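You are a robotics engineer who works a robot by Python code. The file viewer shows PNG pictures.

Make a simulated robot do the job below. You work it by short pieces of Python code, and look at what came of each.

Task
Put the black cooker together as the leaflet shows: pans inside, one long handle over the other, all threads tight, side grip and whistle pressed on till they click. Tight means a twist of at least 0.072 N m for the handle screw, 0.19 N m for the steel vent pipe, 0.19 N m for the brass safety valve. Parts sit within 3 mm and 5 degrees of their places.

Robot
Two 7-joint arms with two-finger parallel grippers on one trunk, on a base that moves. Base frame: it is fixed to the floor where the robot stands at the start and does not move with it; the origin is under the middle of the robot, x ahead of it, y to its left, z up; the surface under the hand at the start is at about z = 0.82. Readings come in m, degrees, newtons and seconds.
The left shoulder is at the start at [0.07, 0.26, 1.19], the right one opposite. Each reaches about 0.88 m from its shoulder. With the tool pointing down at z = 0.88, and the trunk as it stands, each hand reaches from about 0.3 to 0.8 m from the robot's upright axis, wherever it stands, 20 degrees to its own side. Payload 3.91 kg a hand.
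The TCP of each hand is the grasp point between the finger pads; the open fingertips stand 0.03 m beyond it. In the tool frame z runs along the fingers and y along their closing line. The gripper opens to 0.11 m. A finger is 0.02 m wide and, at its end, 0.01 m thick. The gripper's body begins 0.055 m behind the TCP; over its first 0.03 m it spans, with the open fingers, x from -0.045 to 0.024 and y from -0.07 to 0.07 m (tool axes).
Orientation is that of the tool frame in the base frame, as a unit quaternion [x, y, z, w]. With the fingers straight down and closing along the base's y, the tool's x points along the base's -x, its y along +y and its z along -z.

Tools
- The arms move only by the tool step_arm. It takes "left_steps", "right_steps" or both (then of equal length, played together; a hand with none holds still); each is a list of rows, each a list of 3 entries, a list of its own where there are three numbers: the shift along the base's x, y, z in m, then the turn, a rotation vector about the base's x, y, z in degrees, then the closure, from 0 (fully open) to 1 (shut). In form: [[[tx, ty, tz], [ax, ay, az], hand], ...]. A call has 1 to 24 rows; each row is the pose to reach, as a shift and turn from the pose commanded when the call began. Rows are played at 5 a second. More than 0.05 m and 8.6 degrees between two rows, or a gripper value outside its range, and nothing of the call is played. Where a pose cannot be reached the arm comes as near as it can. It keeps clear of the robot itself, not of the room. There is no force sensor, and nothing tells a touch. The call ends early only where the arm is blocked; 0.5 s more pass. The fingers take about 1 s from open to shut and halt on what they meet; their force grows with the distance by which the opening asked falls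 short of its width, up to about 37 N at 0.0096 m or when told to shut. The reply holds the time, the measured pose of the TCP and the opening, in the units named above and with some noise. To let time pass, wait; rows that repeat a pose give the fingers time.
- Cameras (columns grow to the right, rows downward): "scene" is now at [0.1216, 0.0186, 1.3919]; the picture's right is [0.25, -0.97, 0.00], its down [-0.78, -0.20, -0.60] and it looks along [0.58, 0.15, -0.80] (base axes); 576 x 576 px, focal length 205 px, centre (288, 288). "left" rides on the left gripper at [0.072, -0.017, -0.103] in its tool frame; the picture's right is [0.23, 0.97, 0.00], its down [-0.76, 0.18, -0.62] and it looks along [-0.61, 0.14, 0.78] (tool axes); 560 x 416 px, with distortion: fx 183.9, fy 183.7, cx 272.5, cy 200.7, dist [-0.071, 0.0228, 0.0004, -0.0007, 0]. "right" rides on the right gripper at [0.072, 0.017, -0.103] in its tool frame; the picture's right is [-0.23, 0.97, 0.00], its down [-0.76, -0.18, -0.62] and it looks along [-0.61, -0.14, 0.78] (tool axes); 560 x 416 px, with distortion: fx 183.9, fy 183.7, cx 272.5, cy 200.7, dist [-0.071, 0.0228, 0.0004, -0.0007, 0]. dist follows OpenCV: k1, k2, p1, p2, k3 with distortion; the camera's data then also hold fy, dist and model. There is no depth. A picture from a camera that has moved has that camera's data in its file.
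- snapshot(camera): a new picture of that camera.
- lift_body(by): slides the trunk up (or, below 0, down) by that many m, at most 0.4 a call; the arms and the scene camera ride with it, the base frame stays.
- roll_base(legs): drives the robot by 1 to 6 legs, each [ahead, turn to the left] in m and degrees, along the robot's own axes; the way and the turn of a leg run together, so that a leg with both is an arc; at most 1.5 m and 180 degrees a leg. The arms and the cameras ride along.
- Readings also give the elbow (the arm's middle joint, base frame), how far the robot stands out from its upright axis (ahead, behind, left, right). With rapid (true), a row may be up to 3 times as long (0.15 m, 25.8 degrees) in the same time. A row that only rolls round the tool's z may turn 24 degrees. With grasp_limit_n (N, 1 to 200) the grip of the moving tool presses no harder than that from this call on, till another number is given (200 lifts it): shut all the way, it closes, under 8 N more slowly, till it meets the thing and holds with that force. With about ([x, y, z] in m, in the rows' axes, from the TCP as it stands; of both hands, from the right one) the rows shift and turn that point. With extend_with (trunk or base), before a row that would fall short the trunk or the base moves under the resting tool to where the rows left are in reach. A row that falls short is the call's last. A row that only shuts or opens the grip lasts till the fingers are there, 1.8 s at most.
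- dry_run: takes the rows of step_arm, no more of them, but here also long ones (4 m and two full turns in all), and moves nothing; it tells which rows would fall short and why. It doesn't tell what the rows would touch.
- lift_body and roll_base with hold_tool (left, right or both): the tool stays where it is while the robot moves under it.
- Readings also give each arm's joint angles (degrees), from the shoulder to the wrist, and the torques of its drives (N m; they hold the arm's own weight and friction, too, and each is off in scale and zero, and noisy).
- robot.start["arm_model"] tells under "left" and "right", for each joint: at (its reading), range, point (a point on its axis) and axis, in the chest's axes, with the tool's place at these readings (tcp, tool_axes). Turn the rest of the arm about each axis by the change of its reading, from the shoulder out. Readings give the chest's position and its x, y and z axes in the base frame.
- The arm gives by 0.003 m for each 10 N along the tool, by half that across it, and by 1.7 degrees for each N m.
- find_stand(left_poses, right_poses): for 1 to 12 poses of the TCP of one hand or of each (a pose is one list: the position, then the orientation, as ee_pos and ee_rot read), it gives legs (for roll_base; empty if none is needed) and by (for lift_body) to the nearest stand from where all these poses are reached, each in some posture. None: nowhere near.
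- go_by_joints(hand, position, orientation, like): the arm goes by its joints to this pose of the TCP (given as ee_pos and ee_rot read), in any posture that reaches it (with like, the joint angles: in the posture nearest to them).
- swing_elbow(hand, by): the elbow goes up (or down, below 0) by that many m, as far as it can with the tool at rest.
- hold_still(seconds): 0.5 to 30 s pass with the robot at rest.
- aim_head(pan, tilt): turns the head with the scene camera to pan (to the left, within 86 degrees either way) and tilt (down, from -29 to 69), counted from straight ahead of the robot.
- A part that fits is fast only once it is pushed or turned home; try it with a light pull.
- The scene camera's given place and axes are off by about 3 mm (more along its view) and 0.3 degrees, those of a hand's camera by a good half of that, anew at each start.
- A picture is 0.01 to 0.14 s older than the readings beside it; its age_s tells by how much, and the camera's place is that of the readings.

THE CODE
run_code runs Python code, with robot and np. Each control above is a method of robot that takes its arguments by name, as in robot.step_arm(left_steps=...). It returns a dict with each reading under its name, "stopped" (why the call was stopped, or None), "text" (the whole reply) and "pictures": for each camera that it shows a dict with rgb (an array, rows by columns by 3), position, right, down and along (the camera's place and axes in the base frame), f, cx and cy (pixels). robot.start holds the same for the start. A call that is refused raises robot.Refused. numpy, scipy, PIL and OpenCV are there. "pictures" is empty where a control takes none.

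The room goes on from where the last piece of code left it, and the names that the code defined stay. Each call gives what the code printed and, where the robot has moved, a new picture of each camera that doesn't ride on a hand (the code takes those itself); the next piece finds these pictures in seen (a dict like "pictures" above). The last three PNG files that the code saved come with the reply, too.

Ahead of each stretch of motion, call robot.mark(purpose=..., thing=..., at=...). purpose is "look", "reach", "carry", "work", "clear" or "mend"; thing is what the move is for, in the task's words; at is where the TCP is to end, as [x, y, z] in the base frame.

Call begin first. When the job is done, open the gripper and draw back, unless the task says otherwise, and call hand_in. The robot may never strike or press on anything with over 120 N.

Request:
begin()

```text
The code runs in /workdir/runs/start0.
clock: 0.0
left_ee_pos: [0.4838, 0.3502, 1.1291]
left_ee_rot: [0.0, 1.0, -0.001, 0.0]
left_opening: 0.1103
left_joint angles: [-32.6, 144.9, 35.7, 108.5, -62.7, 37.2, 150.3]
left_joint torques: [14.75, 5.57, 5.22, -3.98, 0.06, 0.12, 0.24]
left_elbow: [0.2639, 0.4654, 1.4454]
right_ee_pos: [0.3017, -0.0942, 1.1978]
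right_ee_rot: [-0.001, 1.0, 0.0, 0.0]
right_opening: 0.1101
right_joint angles: [129.5, 16.6, -70.5, 130.9, -83.6, 47.9, -146.1]
right_joint torques: [13.32, 0.77, 5.33, -5.2, 0.16, 0.03, -0.04]
right_elbow: [0.3486, -0.3389, 1.4338]
trunk travel left (down, up): [-0.7, 0.24]
robot x, y, heading: [0.0002, 0.0012, -0.0]
stands out: [0.537, 0.284, 0.545, 0.417]
chest position: [0.001, -0.0001, 1.1896]
chest axes: [[1.0, 0.0, -0.0001], [0.0, 1.0, -0.0001], [0.0001, 0.0001, 1.0]]
head pan, tilt: [14.5, 53.5]
at 0 s; pictures: scene
```

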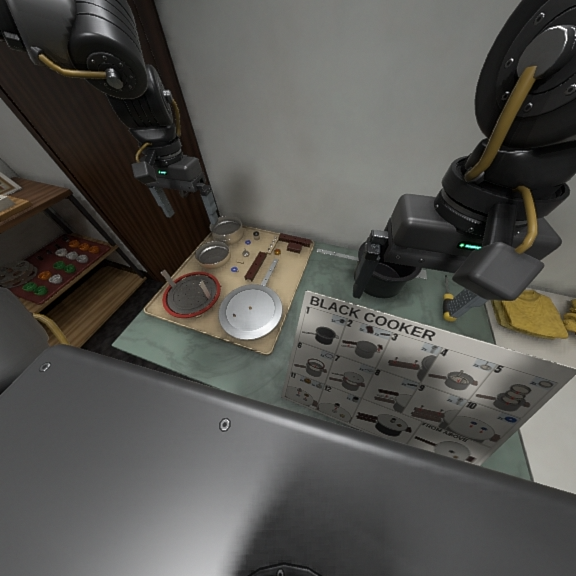

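```python
from PIL import Image
import cv2, json
print(robot.start.keys())
print(robot.start['arm_model'])
P={}
for c in ['scene','left','right']:
    r=robot.snapshot(camera=c)
    p=r['pictures'][c]; P[c]=p
    print(c,{k:v for k,v in p.items() if k!='rgb'})
def save(img,name,s=1,box=None):
    im=Image.fromarray(img)
    if box: im=im.crop(box)
    im=im.resize((int(im.width*s),int(im.height*s)),Image.LANCZOS); im.save(name)
save(P['scene']['rgb'],'a.png',4,(270,270,576,490))
save(P['left']['rgb'],'b.png',2)
save(P['right']['rgb'],'c.png',2)
```

```text
dict_keys(['stopped', 'text', 'clock', 'left_ee_pos', 'left_ee_rot', 'left_opening', 'left_joint angles', 'left_joint torques', 'left_elbow', 'right_ee_pos', 'right_ee_rot', 'right_opening', 'right_joint angles', 'right_joint torques', 'right_elbow', 'trunk travel left (down, up)', 'robot x, y, heading', 'stands out', 'chest position', 'chest axes', 'head pan, tilt', 'pictures', 'arm_model'])
{'left': {'at': [-32.56, 144.88, 35.66, 108.48, -62.7, 37.22, 150.33], 'range': [[-66.0, 170.0], [-23.0, 147.0], [-147.0, 147.0], [2.0, 144.0], [-84.0, 84.0], [-115.0, 115.0], [-172.0, 172.0]], 'point': [[0.0698, 0.1877, 0.0001], [0.0698, 0.26, 0.0001], [0.1198, 0.3253, 0.0784], [0.2632, 0.4629, 0.2563], [0.4427, 0.3278, 0.1903], [0.4835, 0.3511, 0.1286], [0.4835, 0.3511, 0.0736]], 'axis': [[0.0, -1.0, -0.0001], [0.843, 0.0001, -0.538], [-0.4401, -0.5752, -0.6896], [0.24, 0.6647, -0.7075], [-0.6917, -0.3943, -0.605], [-0.4952, 0.8688, 0.0], [-0.0002, -0.0001, 1.0]], 'slides': [False, False, False, False, False, False, False], 'tcp': [0.4835, 0.3511, -0.0614], 'tool_axes': [[-1.0, -0.0002, -0.0002], [-0.0002, 1.0, 0.0001], [0.0002, 0.0001, -1.0]]}, 'right': {'at': [129.48, 16.65, -70.5, 130.9, -83.65, 47.88, -146.1], 'range': [[-66.0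, 170.0], [-23.0, 147.0], [-147.0, 147.0], [2.0, 144.0], [-84.0, 84.0], [-115.0, 115.0], [-172.0, 172.0]], 'point': [[0.0698, -0.1879, 0.0001], [0.0698, -0.2603, 0.0001], [0.1538, -0.2928, 0.0692], [0.3495, -0.3407, 0.2439], [0.2537, -0.1271, 0.2497], [0.3014, -0.095, 0.1977], [0.3014, -0.095, 0.1427]], 'axis': [[0.0, -1.0, -0.0001], [0.6359, 0.0001, -0.7718], [0.7394, -0.2866, 0.6092], [-0.6733, -0.3199, 0.6666], [0.5563, 0.3747, 0.7417], [-0.5586, 0.8294, -0.0001], [0.0, -0.0002, -1.0]], 'slides': [False, False, False, False, False, False, False], 'tcp': [0.3014, -0.095, 0.0077], 'tool_axes': [[-1.0, -0.001, 0.0], [-0.001, 1.0, -0.0002], [0.0, -0.0002, -1.0]]}}
scene {'position': array([0.1216, 0.0186, 1.3919]), 'right': array([ 2.504e-01, -9.681e-01,  1.000e-04]), 'down': array([-0.778 , -0.2013, -0.5951]), 'along': array([ 0.5762,  0.149 , -0.8036]), 'f': 204.7, 'cx': 288.0, 'cy': 288.0, 'age_s': 0.116}
left {'position': array([0.4113, 0.3355, 1.2327]), 'right': array([-0.2282,  0.9736, -0.0022]), 'down': array([0.7606, 0.1797, 0.6238]), 'along': array([ 0.6077,  0.1406, -0.7816]), 'f': 183.9, 'cx': 272.5, 'cy': 200.7, 'fy': 183.7, 'dist': array([-0.071 ,  0.0228,  0.0004, -0.0007,  0.    ]), 'model': 'radial', 'age_s': 0.119}
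right {'position': array([ 0.2289, -0.077 ,  1.3021]), 'right': array([0.2269, 0.974 , 0.    ]), 'down': array([ 0.7611, -0.1773,  0.624 ]), 'along': array([ 0.6077, -0.1416, -0.7814]), 'f': 183.9, 'cx': 272.5, 'cy': 200.7, 'fy': 183.7, 'dist': array([-0.071 ,  0.0228,  0.0004, -0.0007,  0.    ]), 'model': 'radial', 'age_s': 0.104}
at 0 s; pictures: a.png, b.png, c.png
```

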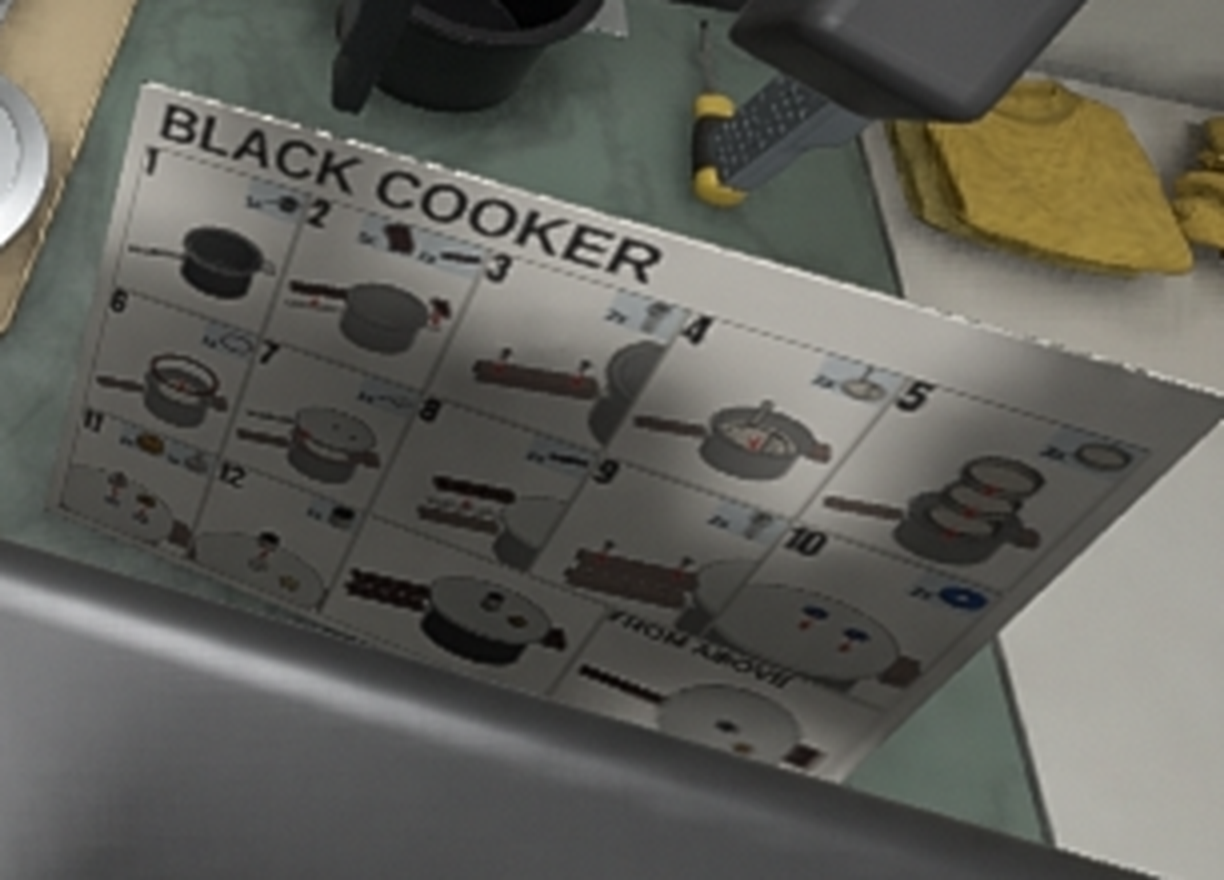

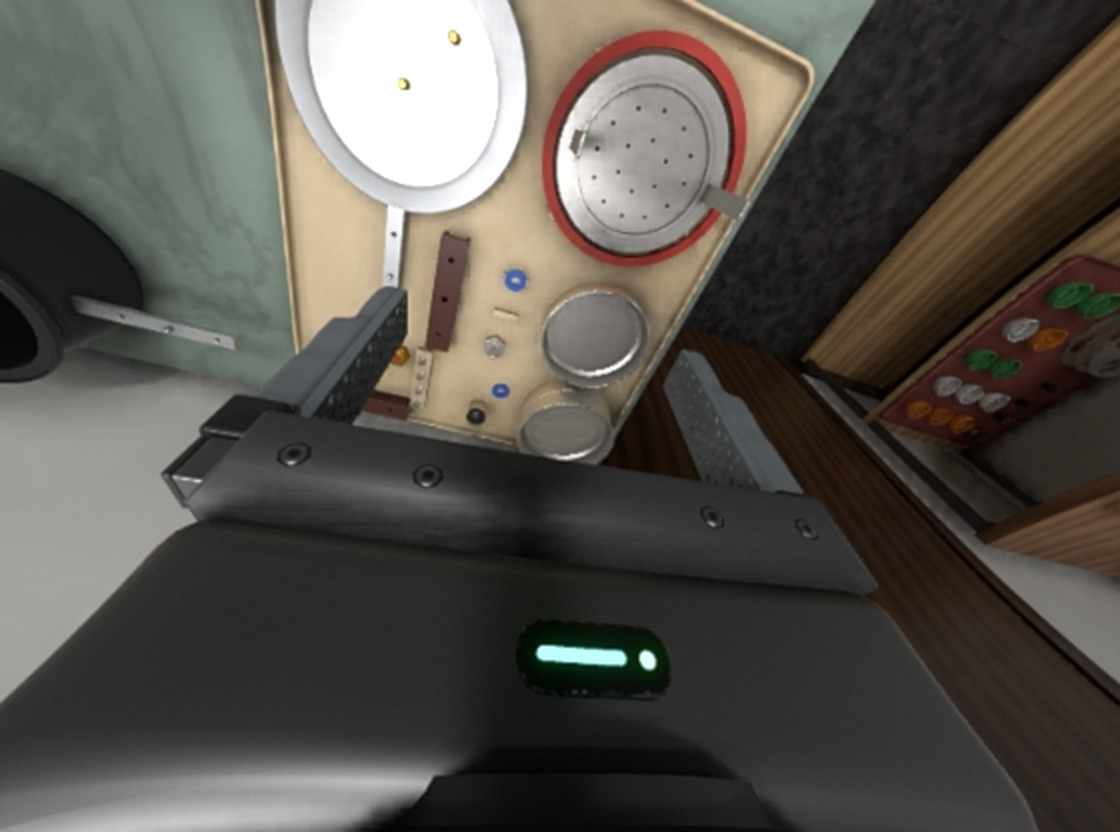

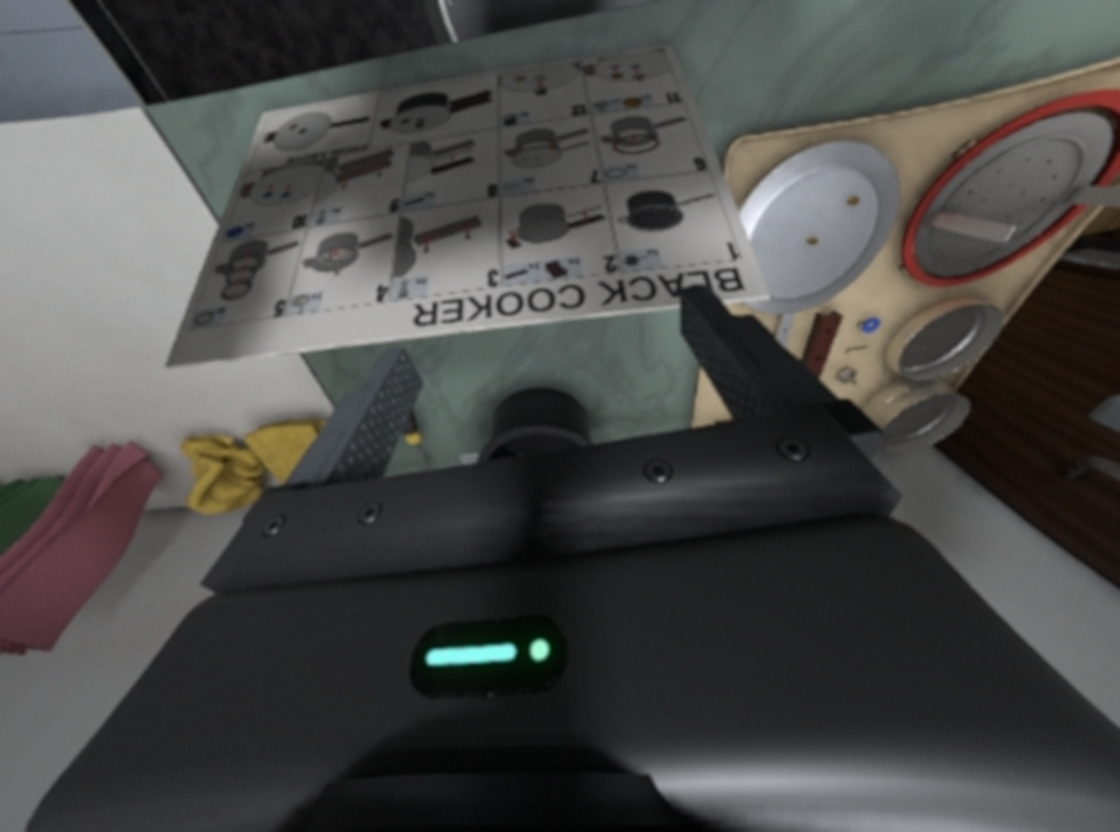

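```python
from scipy.spatial.transform import Rotation as Rot
import time
def snap(c,n=1):
    acc=[]
    for i in range(n):
        r=robot.snapshot(camera=c); p=r['pictures'][c]; acc.append(p['rgb'].astype(np.float32))
    p=dict(p); p['rgb']=np.clip(np.mean(acc,0)+.5,0,255).astype(np.uint8); p['rgbf']=np.mean(acc,0); p['r']=r
    return p
def Kd(p):
    K=np.array([[p['f'],0,p['cx']],[0,p.get('fy',p['f']),p['cy']],[0,0,1.]])
    d=np.array(p.get('dist',np.zeros(5)),float)
    return K,d
def Rc(p): return np.array([p['right'],p['down'],p['along']]).T
def ray(p,uv):
    K,d=Kd(p)
    n=cv2.undistortPointsIter(np.array([[uv]],float),K,d,None,None,(cv2.TERM_CRITERIA_COUNT|cv2.TERM_CRITERIA_EPS,50,1e-9))[0,0]
    v=Rc(p)@np.array([n[0],n[1],1]); return v/np.linalg.norm(v)
def onz(p,uv,z):
    v=ray(p,uv); o=np.array(p['position']); return o+v*(z-o[2])/v[2]
def proj(p,X):
    X=np.atleast_2d(np.array(X,float)); K,d=Kd(p)
    c=(X-p['position'])@Rc(p)
    x=c[:,0]/c[:,2]; y=c[:,1]/c[:,2]; r2=x*x+y*y
    k=1+d[0]*r2+d[1]*r2*r2
    xd=x*k+2*d[2]*x*y+d[3]*(r2+2*x*x); yd=y*k+d[2]*(r2+2*y*y)+2*d[3]*x*y
    return np.stack([K[0,0]*xd+K[0,2],K[1,1]*yd+K[1,2]],1)
def tri(obs):
    A=np.zeros((3,3));b=np.zeros(3)
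    for p,uv in obs:
        v=ray(p,uv);M=np.eye(3)-np.outer(v,v);A+=M;b+=M@p['position']
    X=np.linalg.solve(A,b)
    return X,[np.round(proj(p,X)[0]-uv,1) for p,uv in obs]
def rect(p,O,U,V,W,H,res):
    # image of plane O+U*i*res+V*j*res
    i,j=np.meshgrid(np.arange(W),np.arange(H))
    X=np.array(O)+i.reshape(-1,1)*res*np.array(U)+j.reshape(-1,1)*res*np.array(V)
    uv=proj(p,X).astype(np.float32)
    return cv2.remap(p['rgb'],uv[:,0].reshape(H,W),uv[:,1].reshape(H,W),cv2.INTER_CUBIC)
t=time.time()
S0=snap('scene',12);L0=snap('left',8);R0=snap('right',12)
print(time.time()-t,S0['r']['clock'])
for nm,a,b in [('TL',(307,291),(383,150)),('TR',(578,369),(83.5,182)),('BL',(283,397),(335,22))]:
    print(nm,tri([(S0,a),(R0,b)]))
save(S0['rgb'],'a.png',5,(130,200,330,370))
save(S0['rgb'],'b.png',5,(300,210,520,340))
save(S0['rgb'],'c.png',2)
```

```text
Traceback (most recent call last):
  File "code2", line 42, in <module>
    print(time.time()-t,S0['r']['clock'])
                        ~~~~~~~^^^^^^^^^
KeyError: 'clock'
at 0 s; pictures: none, as the robot has not moved
```

```python
print(S0['r'].keys(), S0['r']['text'])
for nm,a,b in [('TL',(307,291),(383,150)),('TR',(578,369),(83.5,182)),('BL',(283,397),(335,22))]:
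    print(nm,tri([(S0,a),(R0,b)]))
save(S0['rgb'],'a.png',5,(130,200,330,370))
save(S0['rgb'],'b.png',5,(300,210,520,340))
save(S0['rgb'],'c.png',2)
```

```text
dict_keys(['stopped', 'text', 'taken', 'pictures']) taken
TL (array([0.35036014, 0.04087085, 1.07914777]), [array([-0.1, -1.1]), array([-0.7, -1.4])])
TR (array([ 0.28931689, -0.33187018,  1.11528182]), [array([ 2.6, -0.7]), array([ 1.6, -1.5])])
BL (array([0.19857645, 0.05087713, 0.83746504]), [array([0. , 0.1]), array([0.1, 0. ])])
at 0 s; pictures: a.png, b.png, c.png
```

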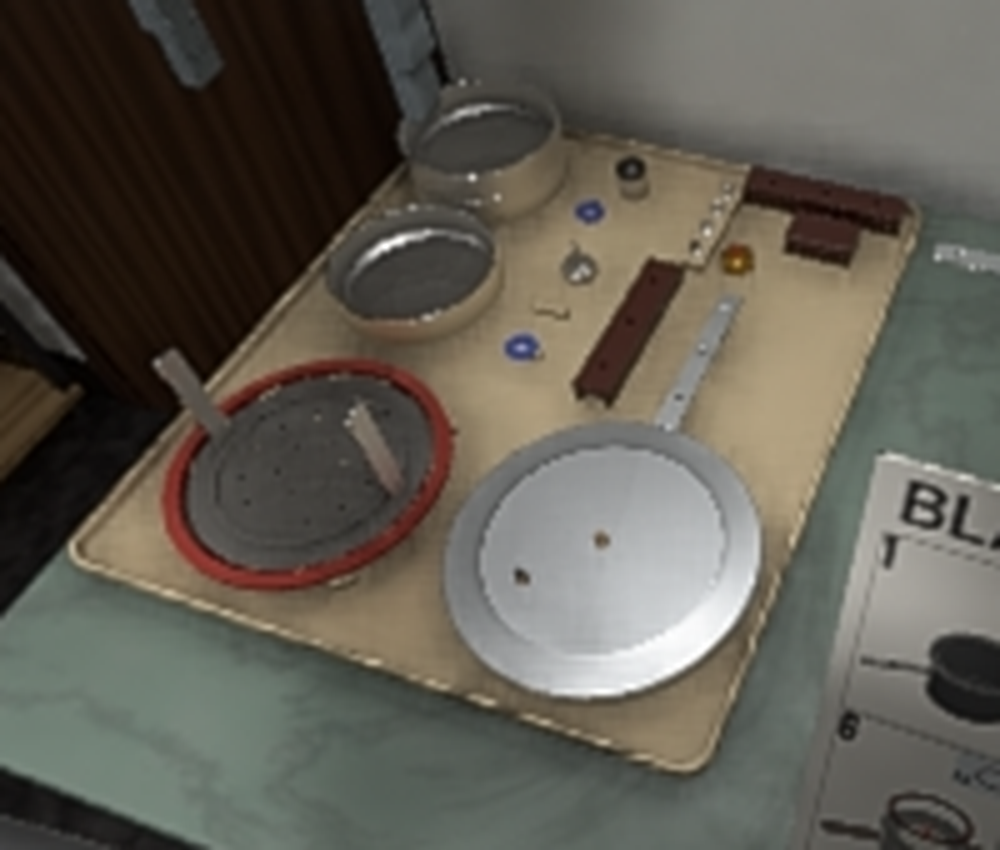

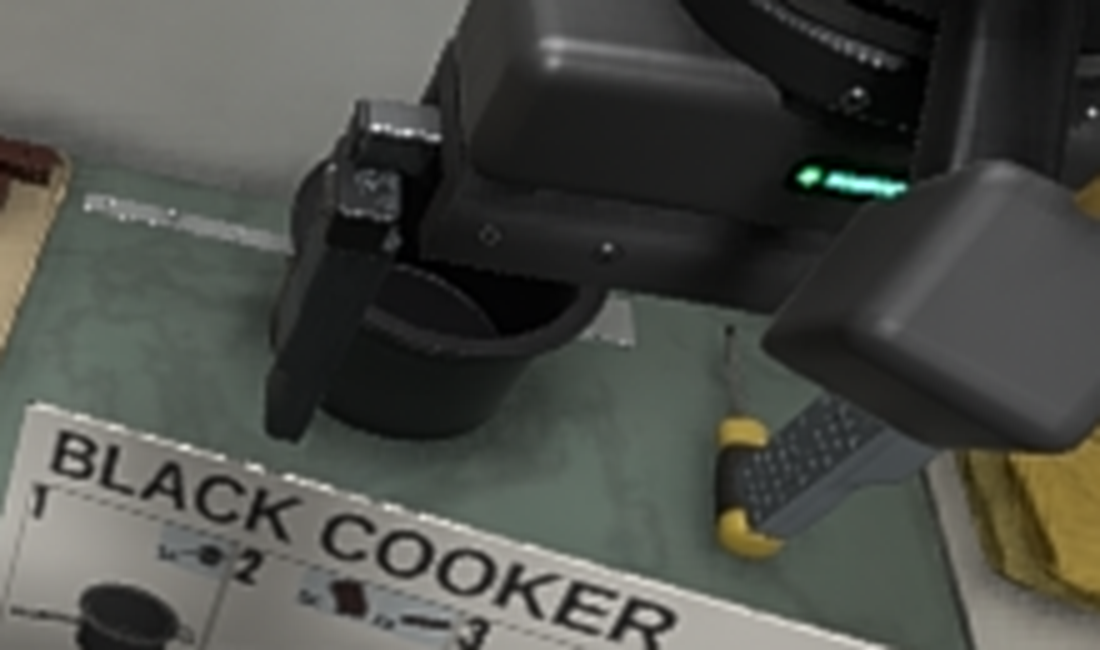

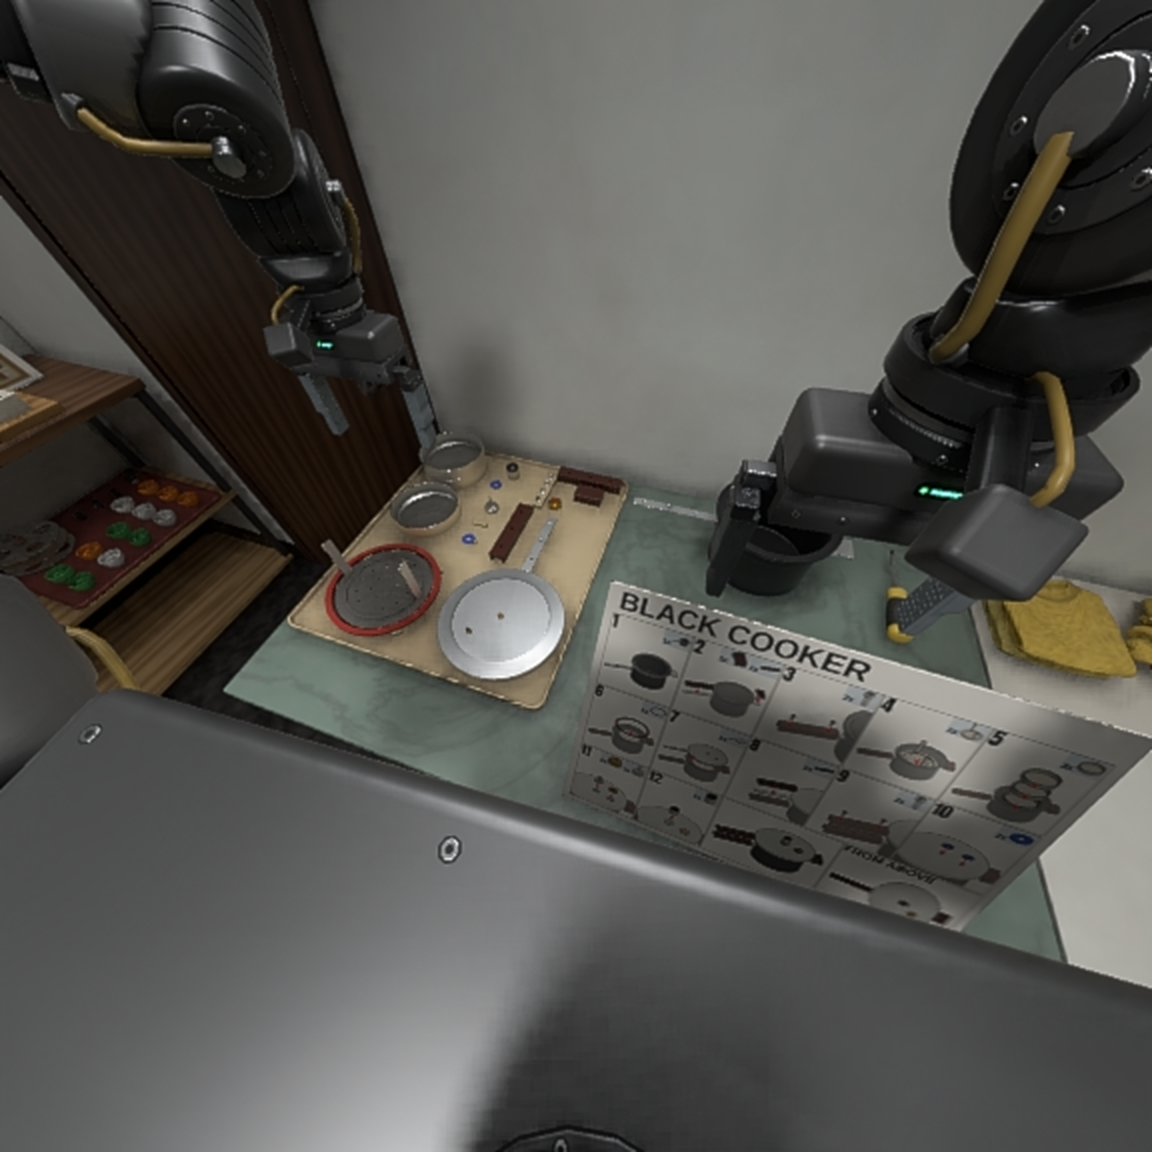

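```python
TL=np.array([0.350,0.041,1.079]);BL=np.array([0.1986,0.051,0.837])
def onplane(p,uv,O,N):
    v=ray(p,uv);o=np.array(p['position']);return o+v*((O-o)@N)/(v@N)
TR=onz(R0,(83.5,182),1.079);BR=onz(R0,(130,57),0.837);print(TR,BR)
U=(TR-TL);W=np.linalg.norm(U);U/=W;V=BL-TL;V-=U*(V@U);H=np.linalg.norm(V);V/=H;print(W,H)
res=0.0003
def gam(im,g=0.7): return (255*(im/255.)**g).astype(np.uint8)
a=rect(S0,TL-U*.01-V*.01,U,V,int((W+.03)/res),int((H+.02)/res),res)
b=rect(R0,TL-U*.01-V*.01,U,V,int((W+.03)/res),int((H+.02)/res),res)
Image.fromarray(gam(a)).save('a.png');Image.fromarray(gam(b)).save('b.png')
```

```text
[ 0.30258493 -0.38618092  1.079     ] [ 0.15449649 -0.36072729  0.837     ]
0.4298042881960832 0.28555248158867086
at 0 s; pictures: a.png, b.png
```

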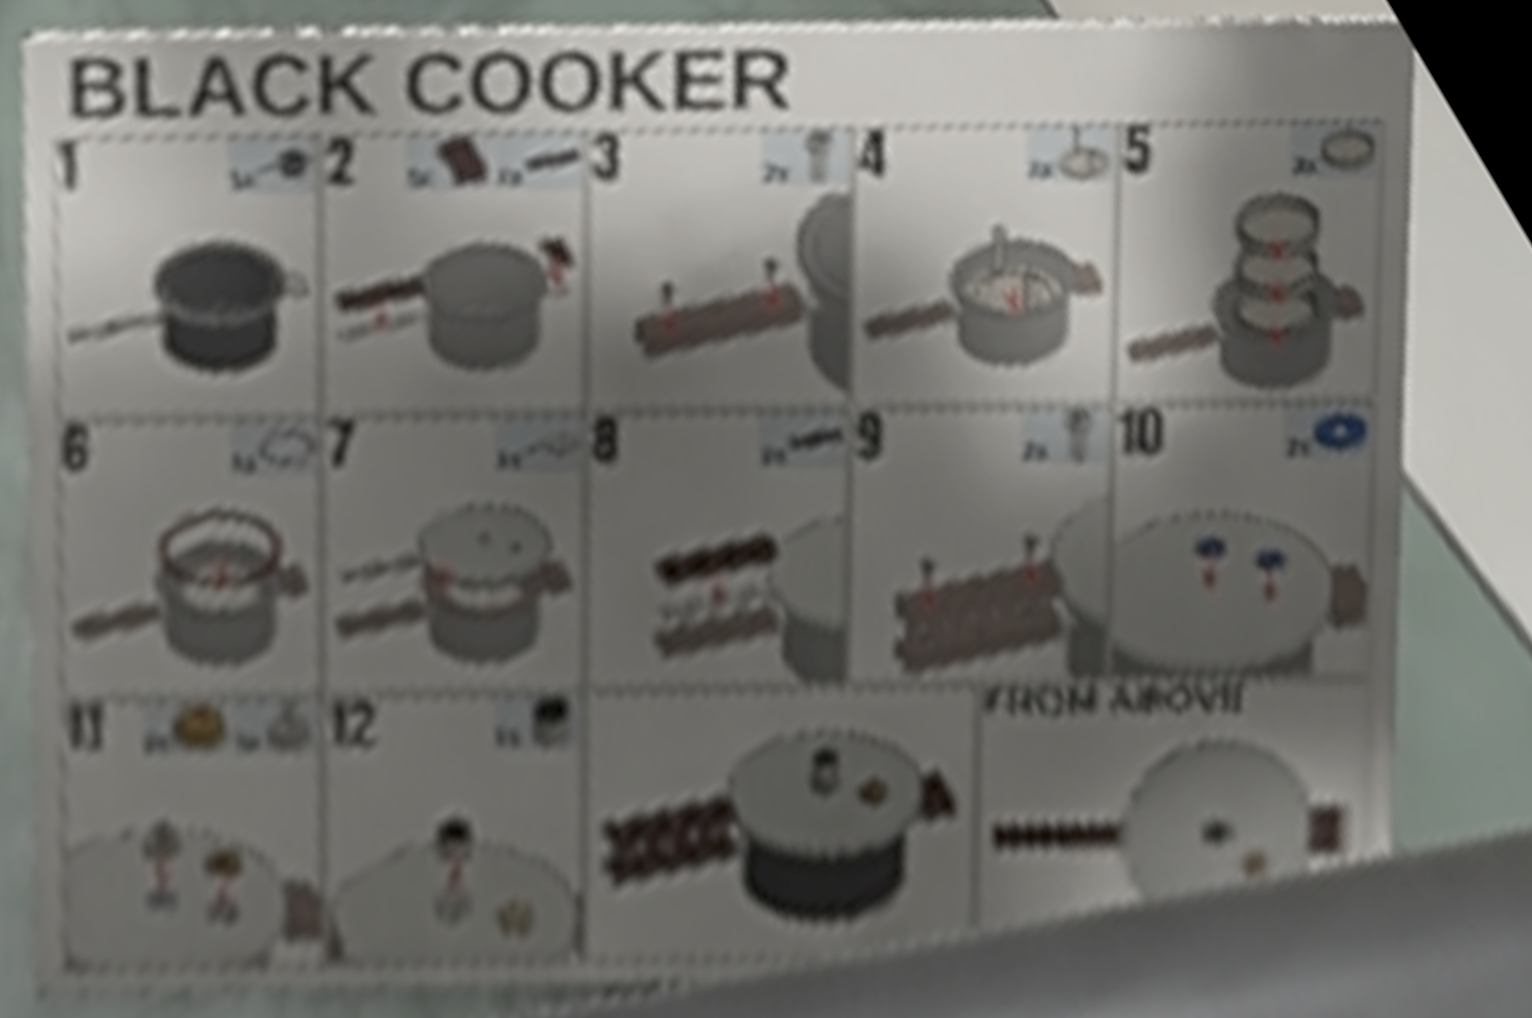

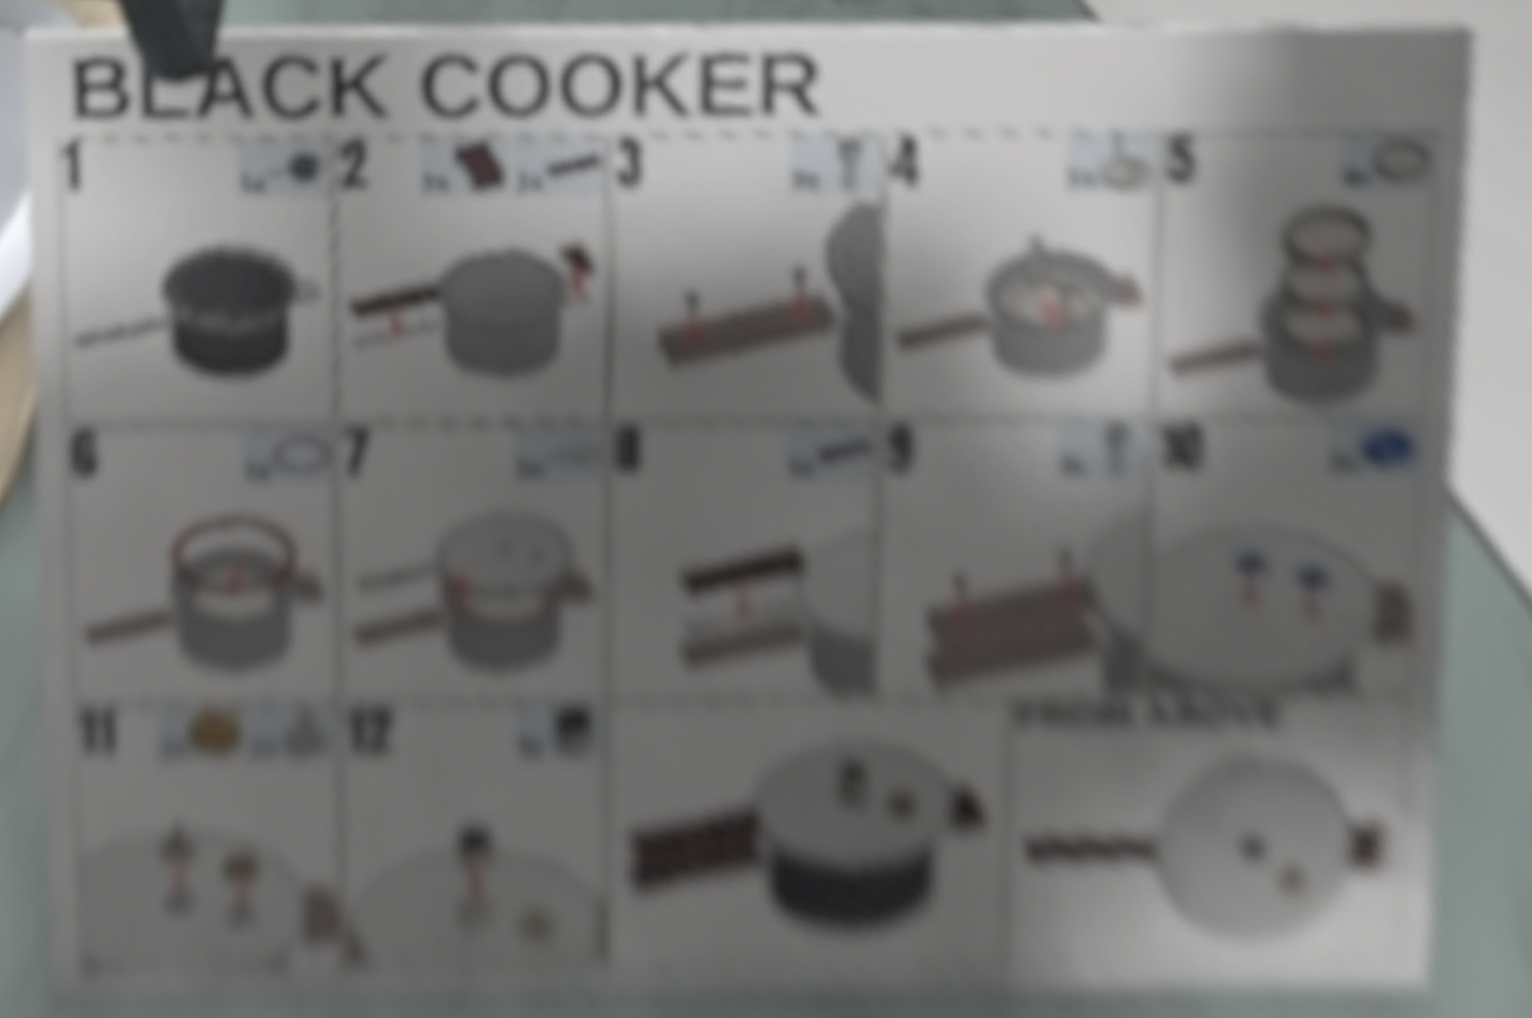

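```python
def top(p,x0,x1,y0,y1,z,res=0.0005,grid=0.05,g=0.8):
    W=int((y1-y0)/res);H=int((x1-x0)/res)
    im=gam(rect(p,[x1,y1,z],[0,-1,0],[-1,0,0],W,H,res),g).copy()
    if grid:
        for x in np.arange(np.ceil(x0/grid)*grid,x1,grid):
            j=int(round((x1-x)/res)); cv2.line(im,(0,j),(12,j),(0,255,255),1); cv2.putText(im,'%.3f'%x,(14,j+4),0,0.4,(0,255,255),1)
            for y in np.arange(np.ceil(y0/grid)*grid,y1,grid):
                cv2.drawMarker(im,(int(round((y1-y)/res)),j),(0,255,255),cv2.MARKER_CROSS,5,1)
        for y in np.arange(np.ceil(y0/grid)*grid,y1,grid):
            i=int(round((y1-y)/res)); cv2.line(im,(i,0),(i,12),(0,255,255),1); cv2.putText(im,'%.3f'%y,(i-18,24),0,0.4,(0,255,255),1)
    return im
def sv(im,n): Image.fromarray(im).save(n)
sv(top(S0,0.25,0.85,0.05,0.65,0.825),'a.png')
sv(top(L0,0.25,0.85,0.05,0.65,0.825),'b.png')
save(L0['rgb'],'c.png',6,(160,90,340,240))
```

```text
at 0 s; pictures: a.png, b.png, c.png
```

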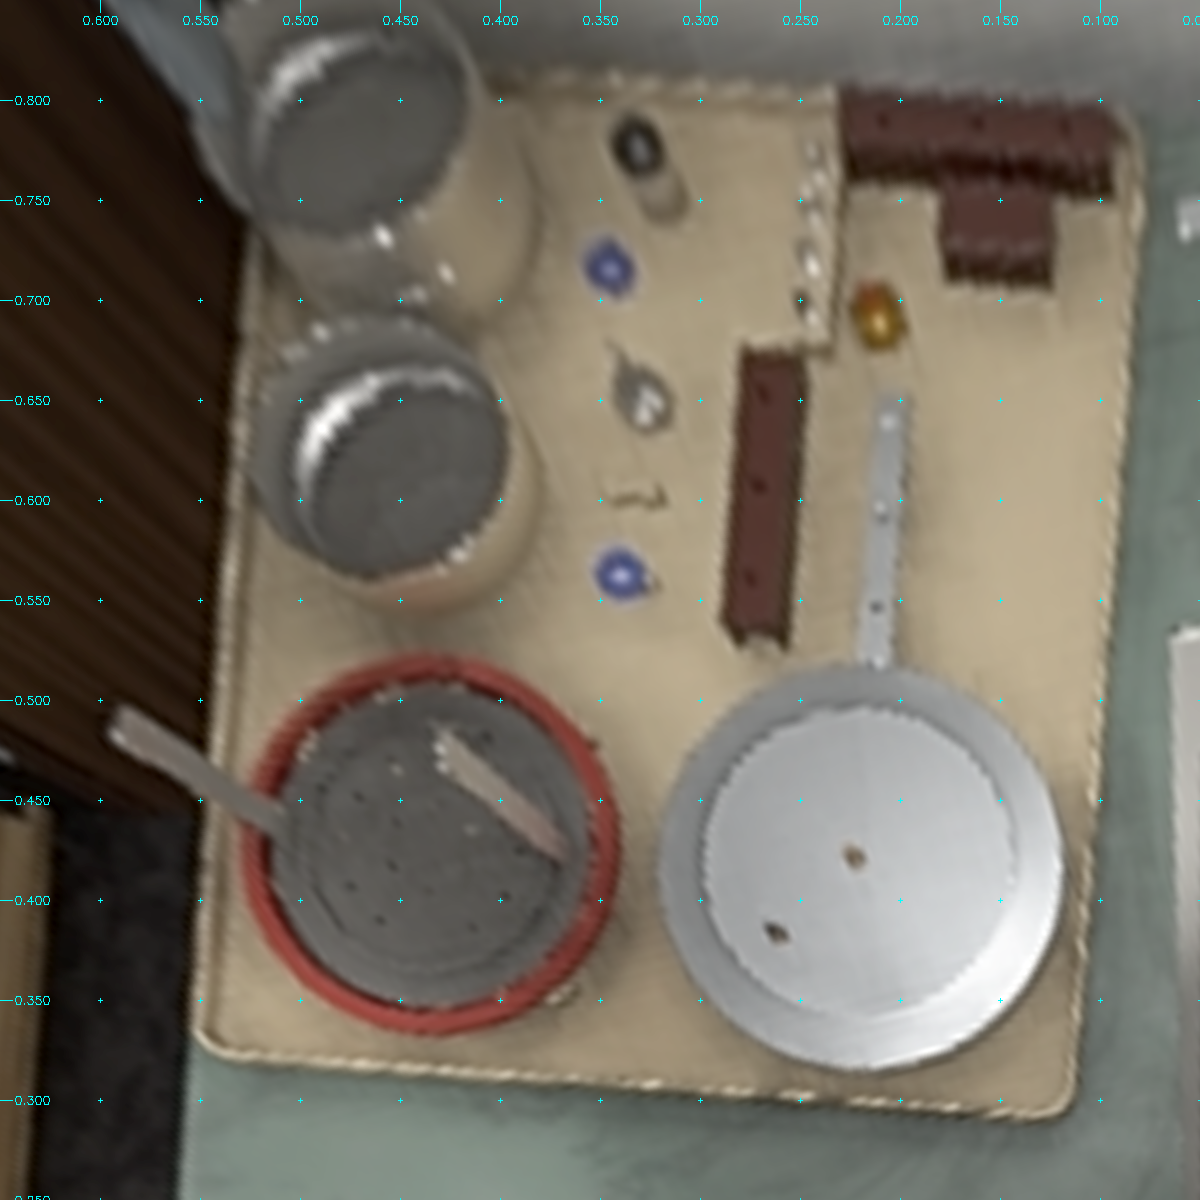

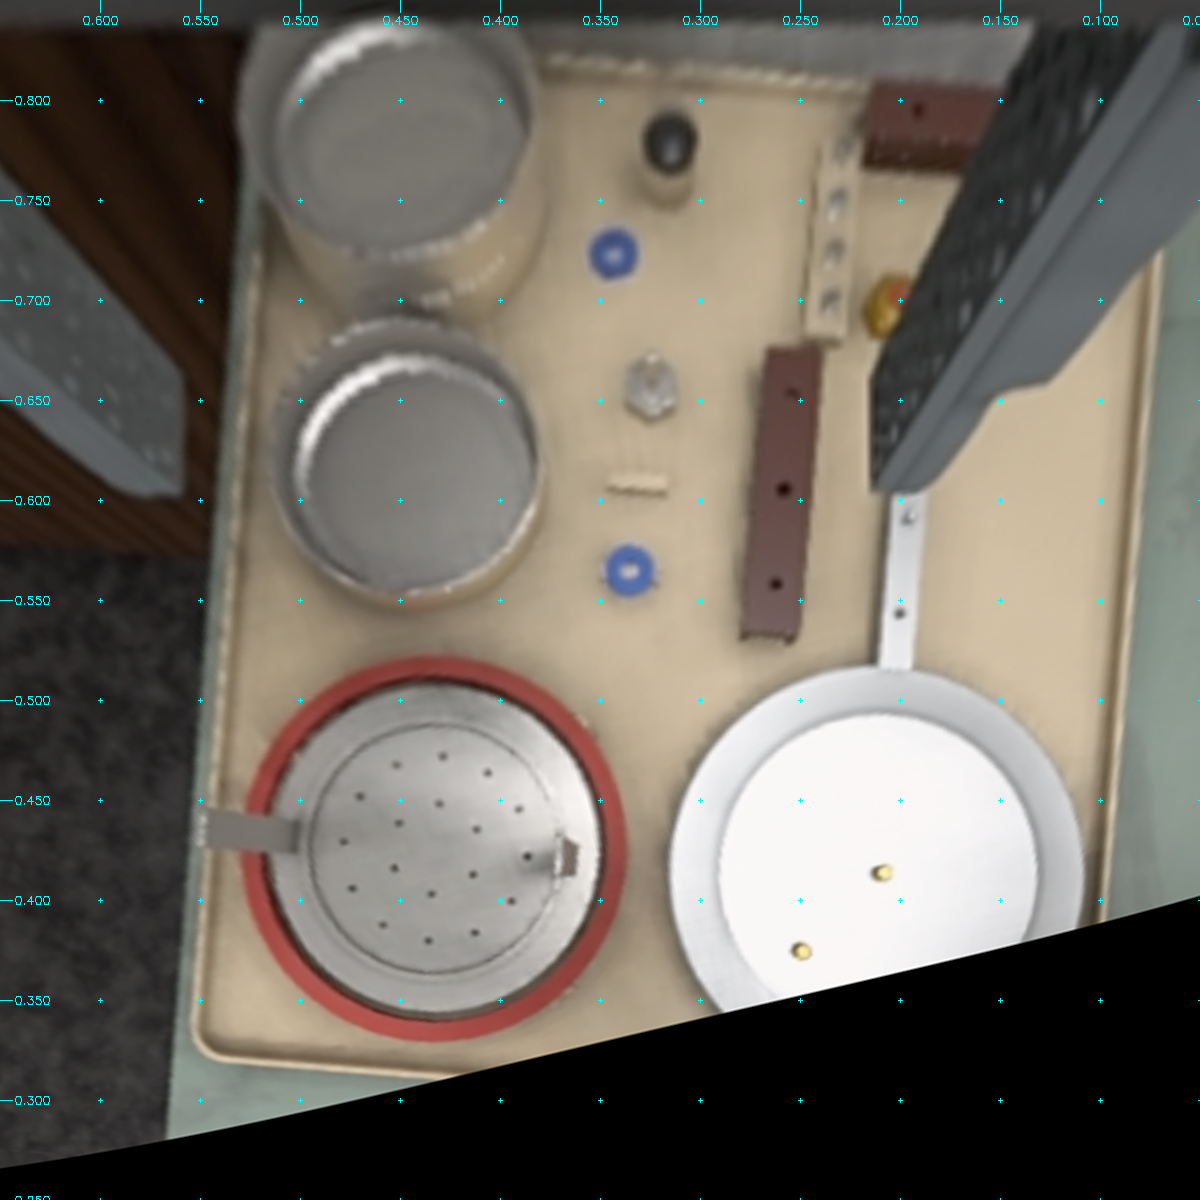

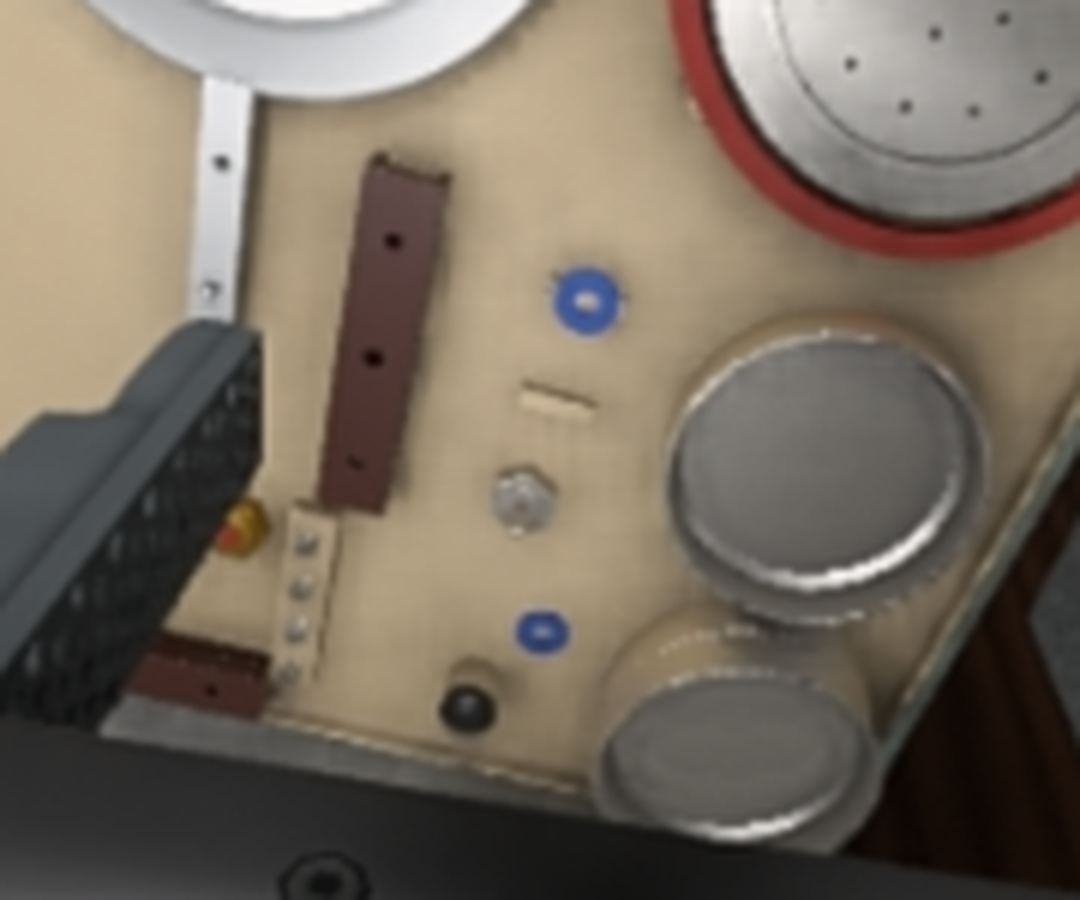

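```python
for i in range(5):
    p=robot.snapshot(camera='left')['pictures']['left'];print(p['position'],p['along'],p['right'],p['age_s'])
print('table corner',onz(S0,(112,346),0.82),onz(R0,(73,52),0.82),onz(R0,(320,1),0.82),onz(S0,(532,478),0.82),onz(S0,(488,320),0.82))
sv(top(S0,0.3,0.9,-0.55,0.15,0.82,res=0.0006),'a.png')
sv(top(R0,0.05,0.9,-0.55,0.25,0.82,res=0.0008),'b.png')
save(gam(L0['rgb'],0.6),'c.png',7,(0,70,150,220))
q=[0,1,0,0]
print(robot.find_stand(left_poses=[[0.77,0.15,0.86]+q,[0.72,0.15,0.86]+q,[0.66,-0.18,1.0]+q,[0.66,-0.3,0.98]+q,[0.75,0.45,0.9]+q,[0.42,0.43,0.9]+q,[0.42,0.21,0.87]+q])['text'])
```

```text
[0.4113 0.3355 1.2327] [ 0.6077  0.1406 -0.7816] [-0.2282  0.9736 -0.0022] 0.119
[0.4113 0.3355 1.2327] [ 0.6077  0.1406 -0.7816] [-0.2282  0.9736 -0.0022] 0.119
[0.4113 0.3355 1.2327] [ 0.6077  0.1406 -0.7816] [-0.2282  0.9736 -0.0022] 0.119
[0.4113 0.3355 1.2327] [ 0.6077  0.1406 -0.7816] [-0.2282  0.9736 -0.0022] 0.119
[0.4113 0.3355 1.2327] [ 0.6077  0.1406 -0.7816] [-0.2282  0.9736 -0.0022] 0.119
table corner [0.2042219  0.56228342 0.82      ] [ 0.11891098 -0.48099668  0.82      ] [0.16240654 0.02910378 0.82      ] [ 0.18594353 -0.48410856  0.82      ] [ 0.56763976 -0.50980041  0.82      ]
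legs: [[0.0, -60.0]]
by: 0.1
at 0 s; pictures: scene, a.png, b.png, c.png
```

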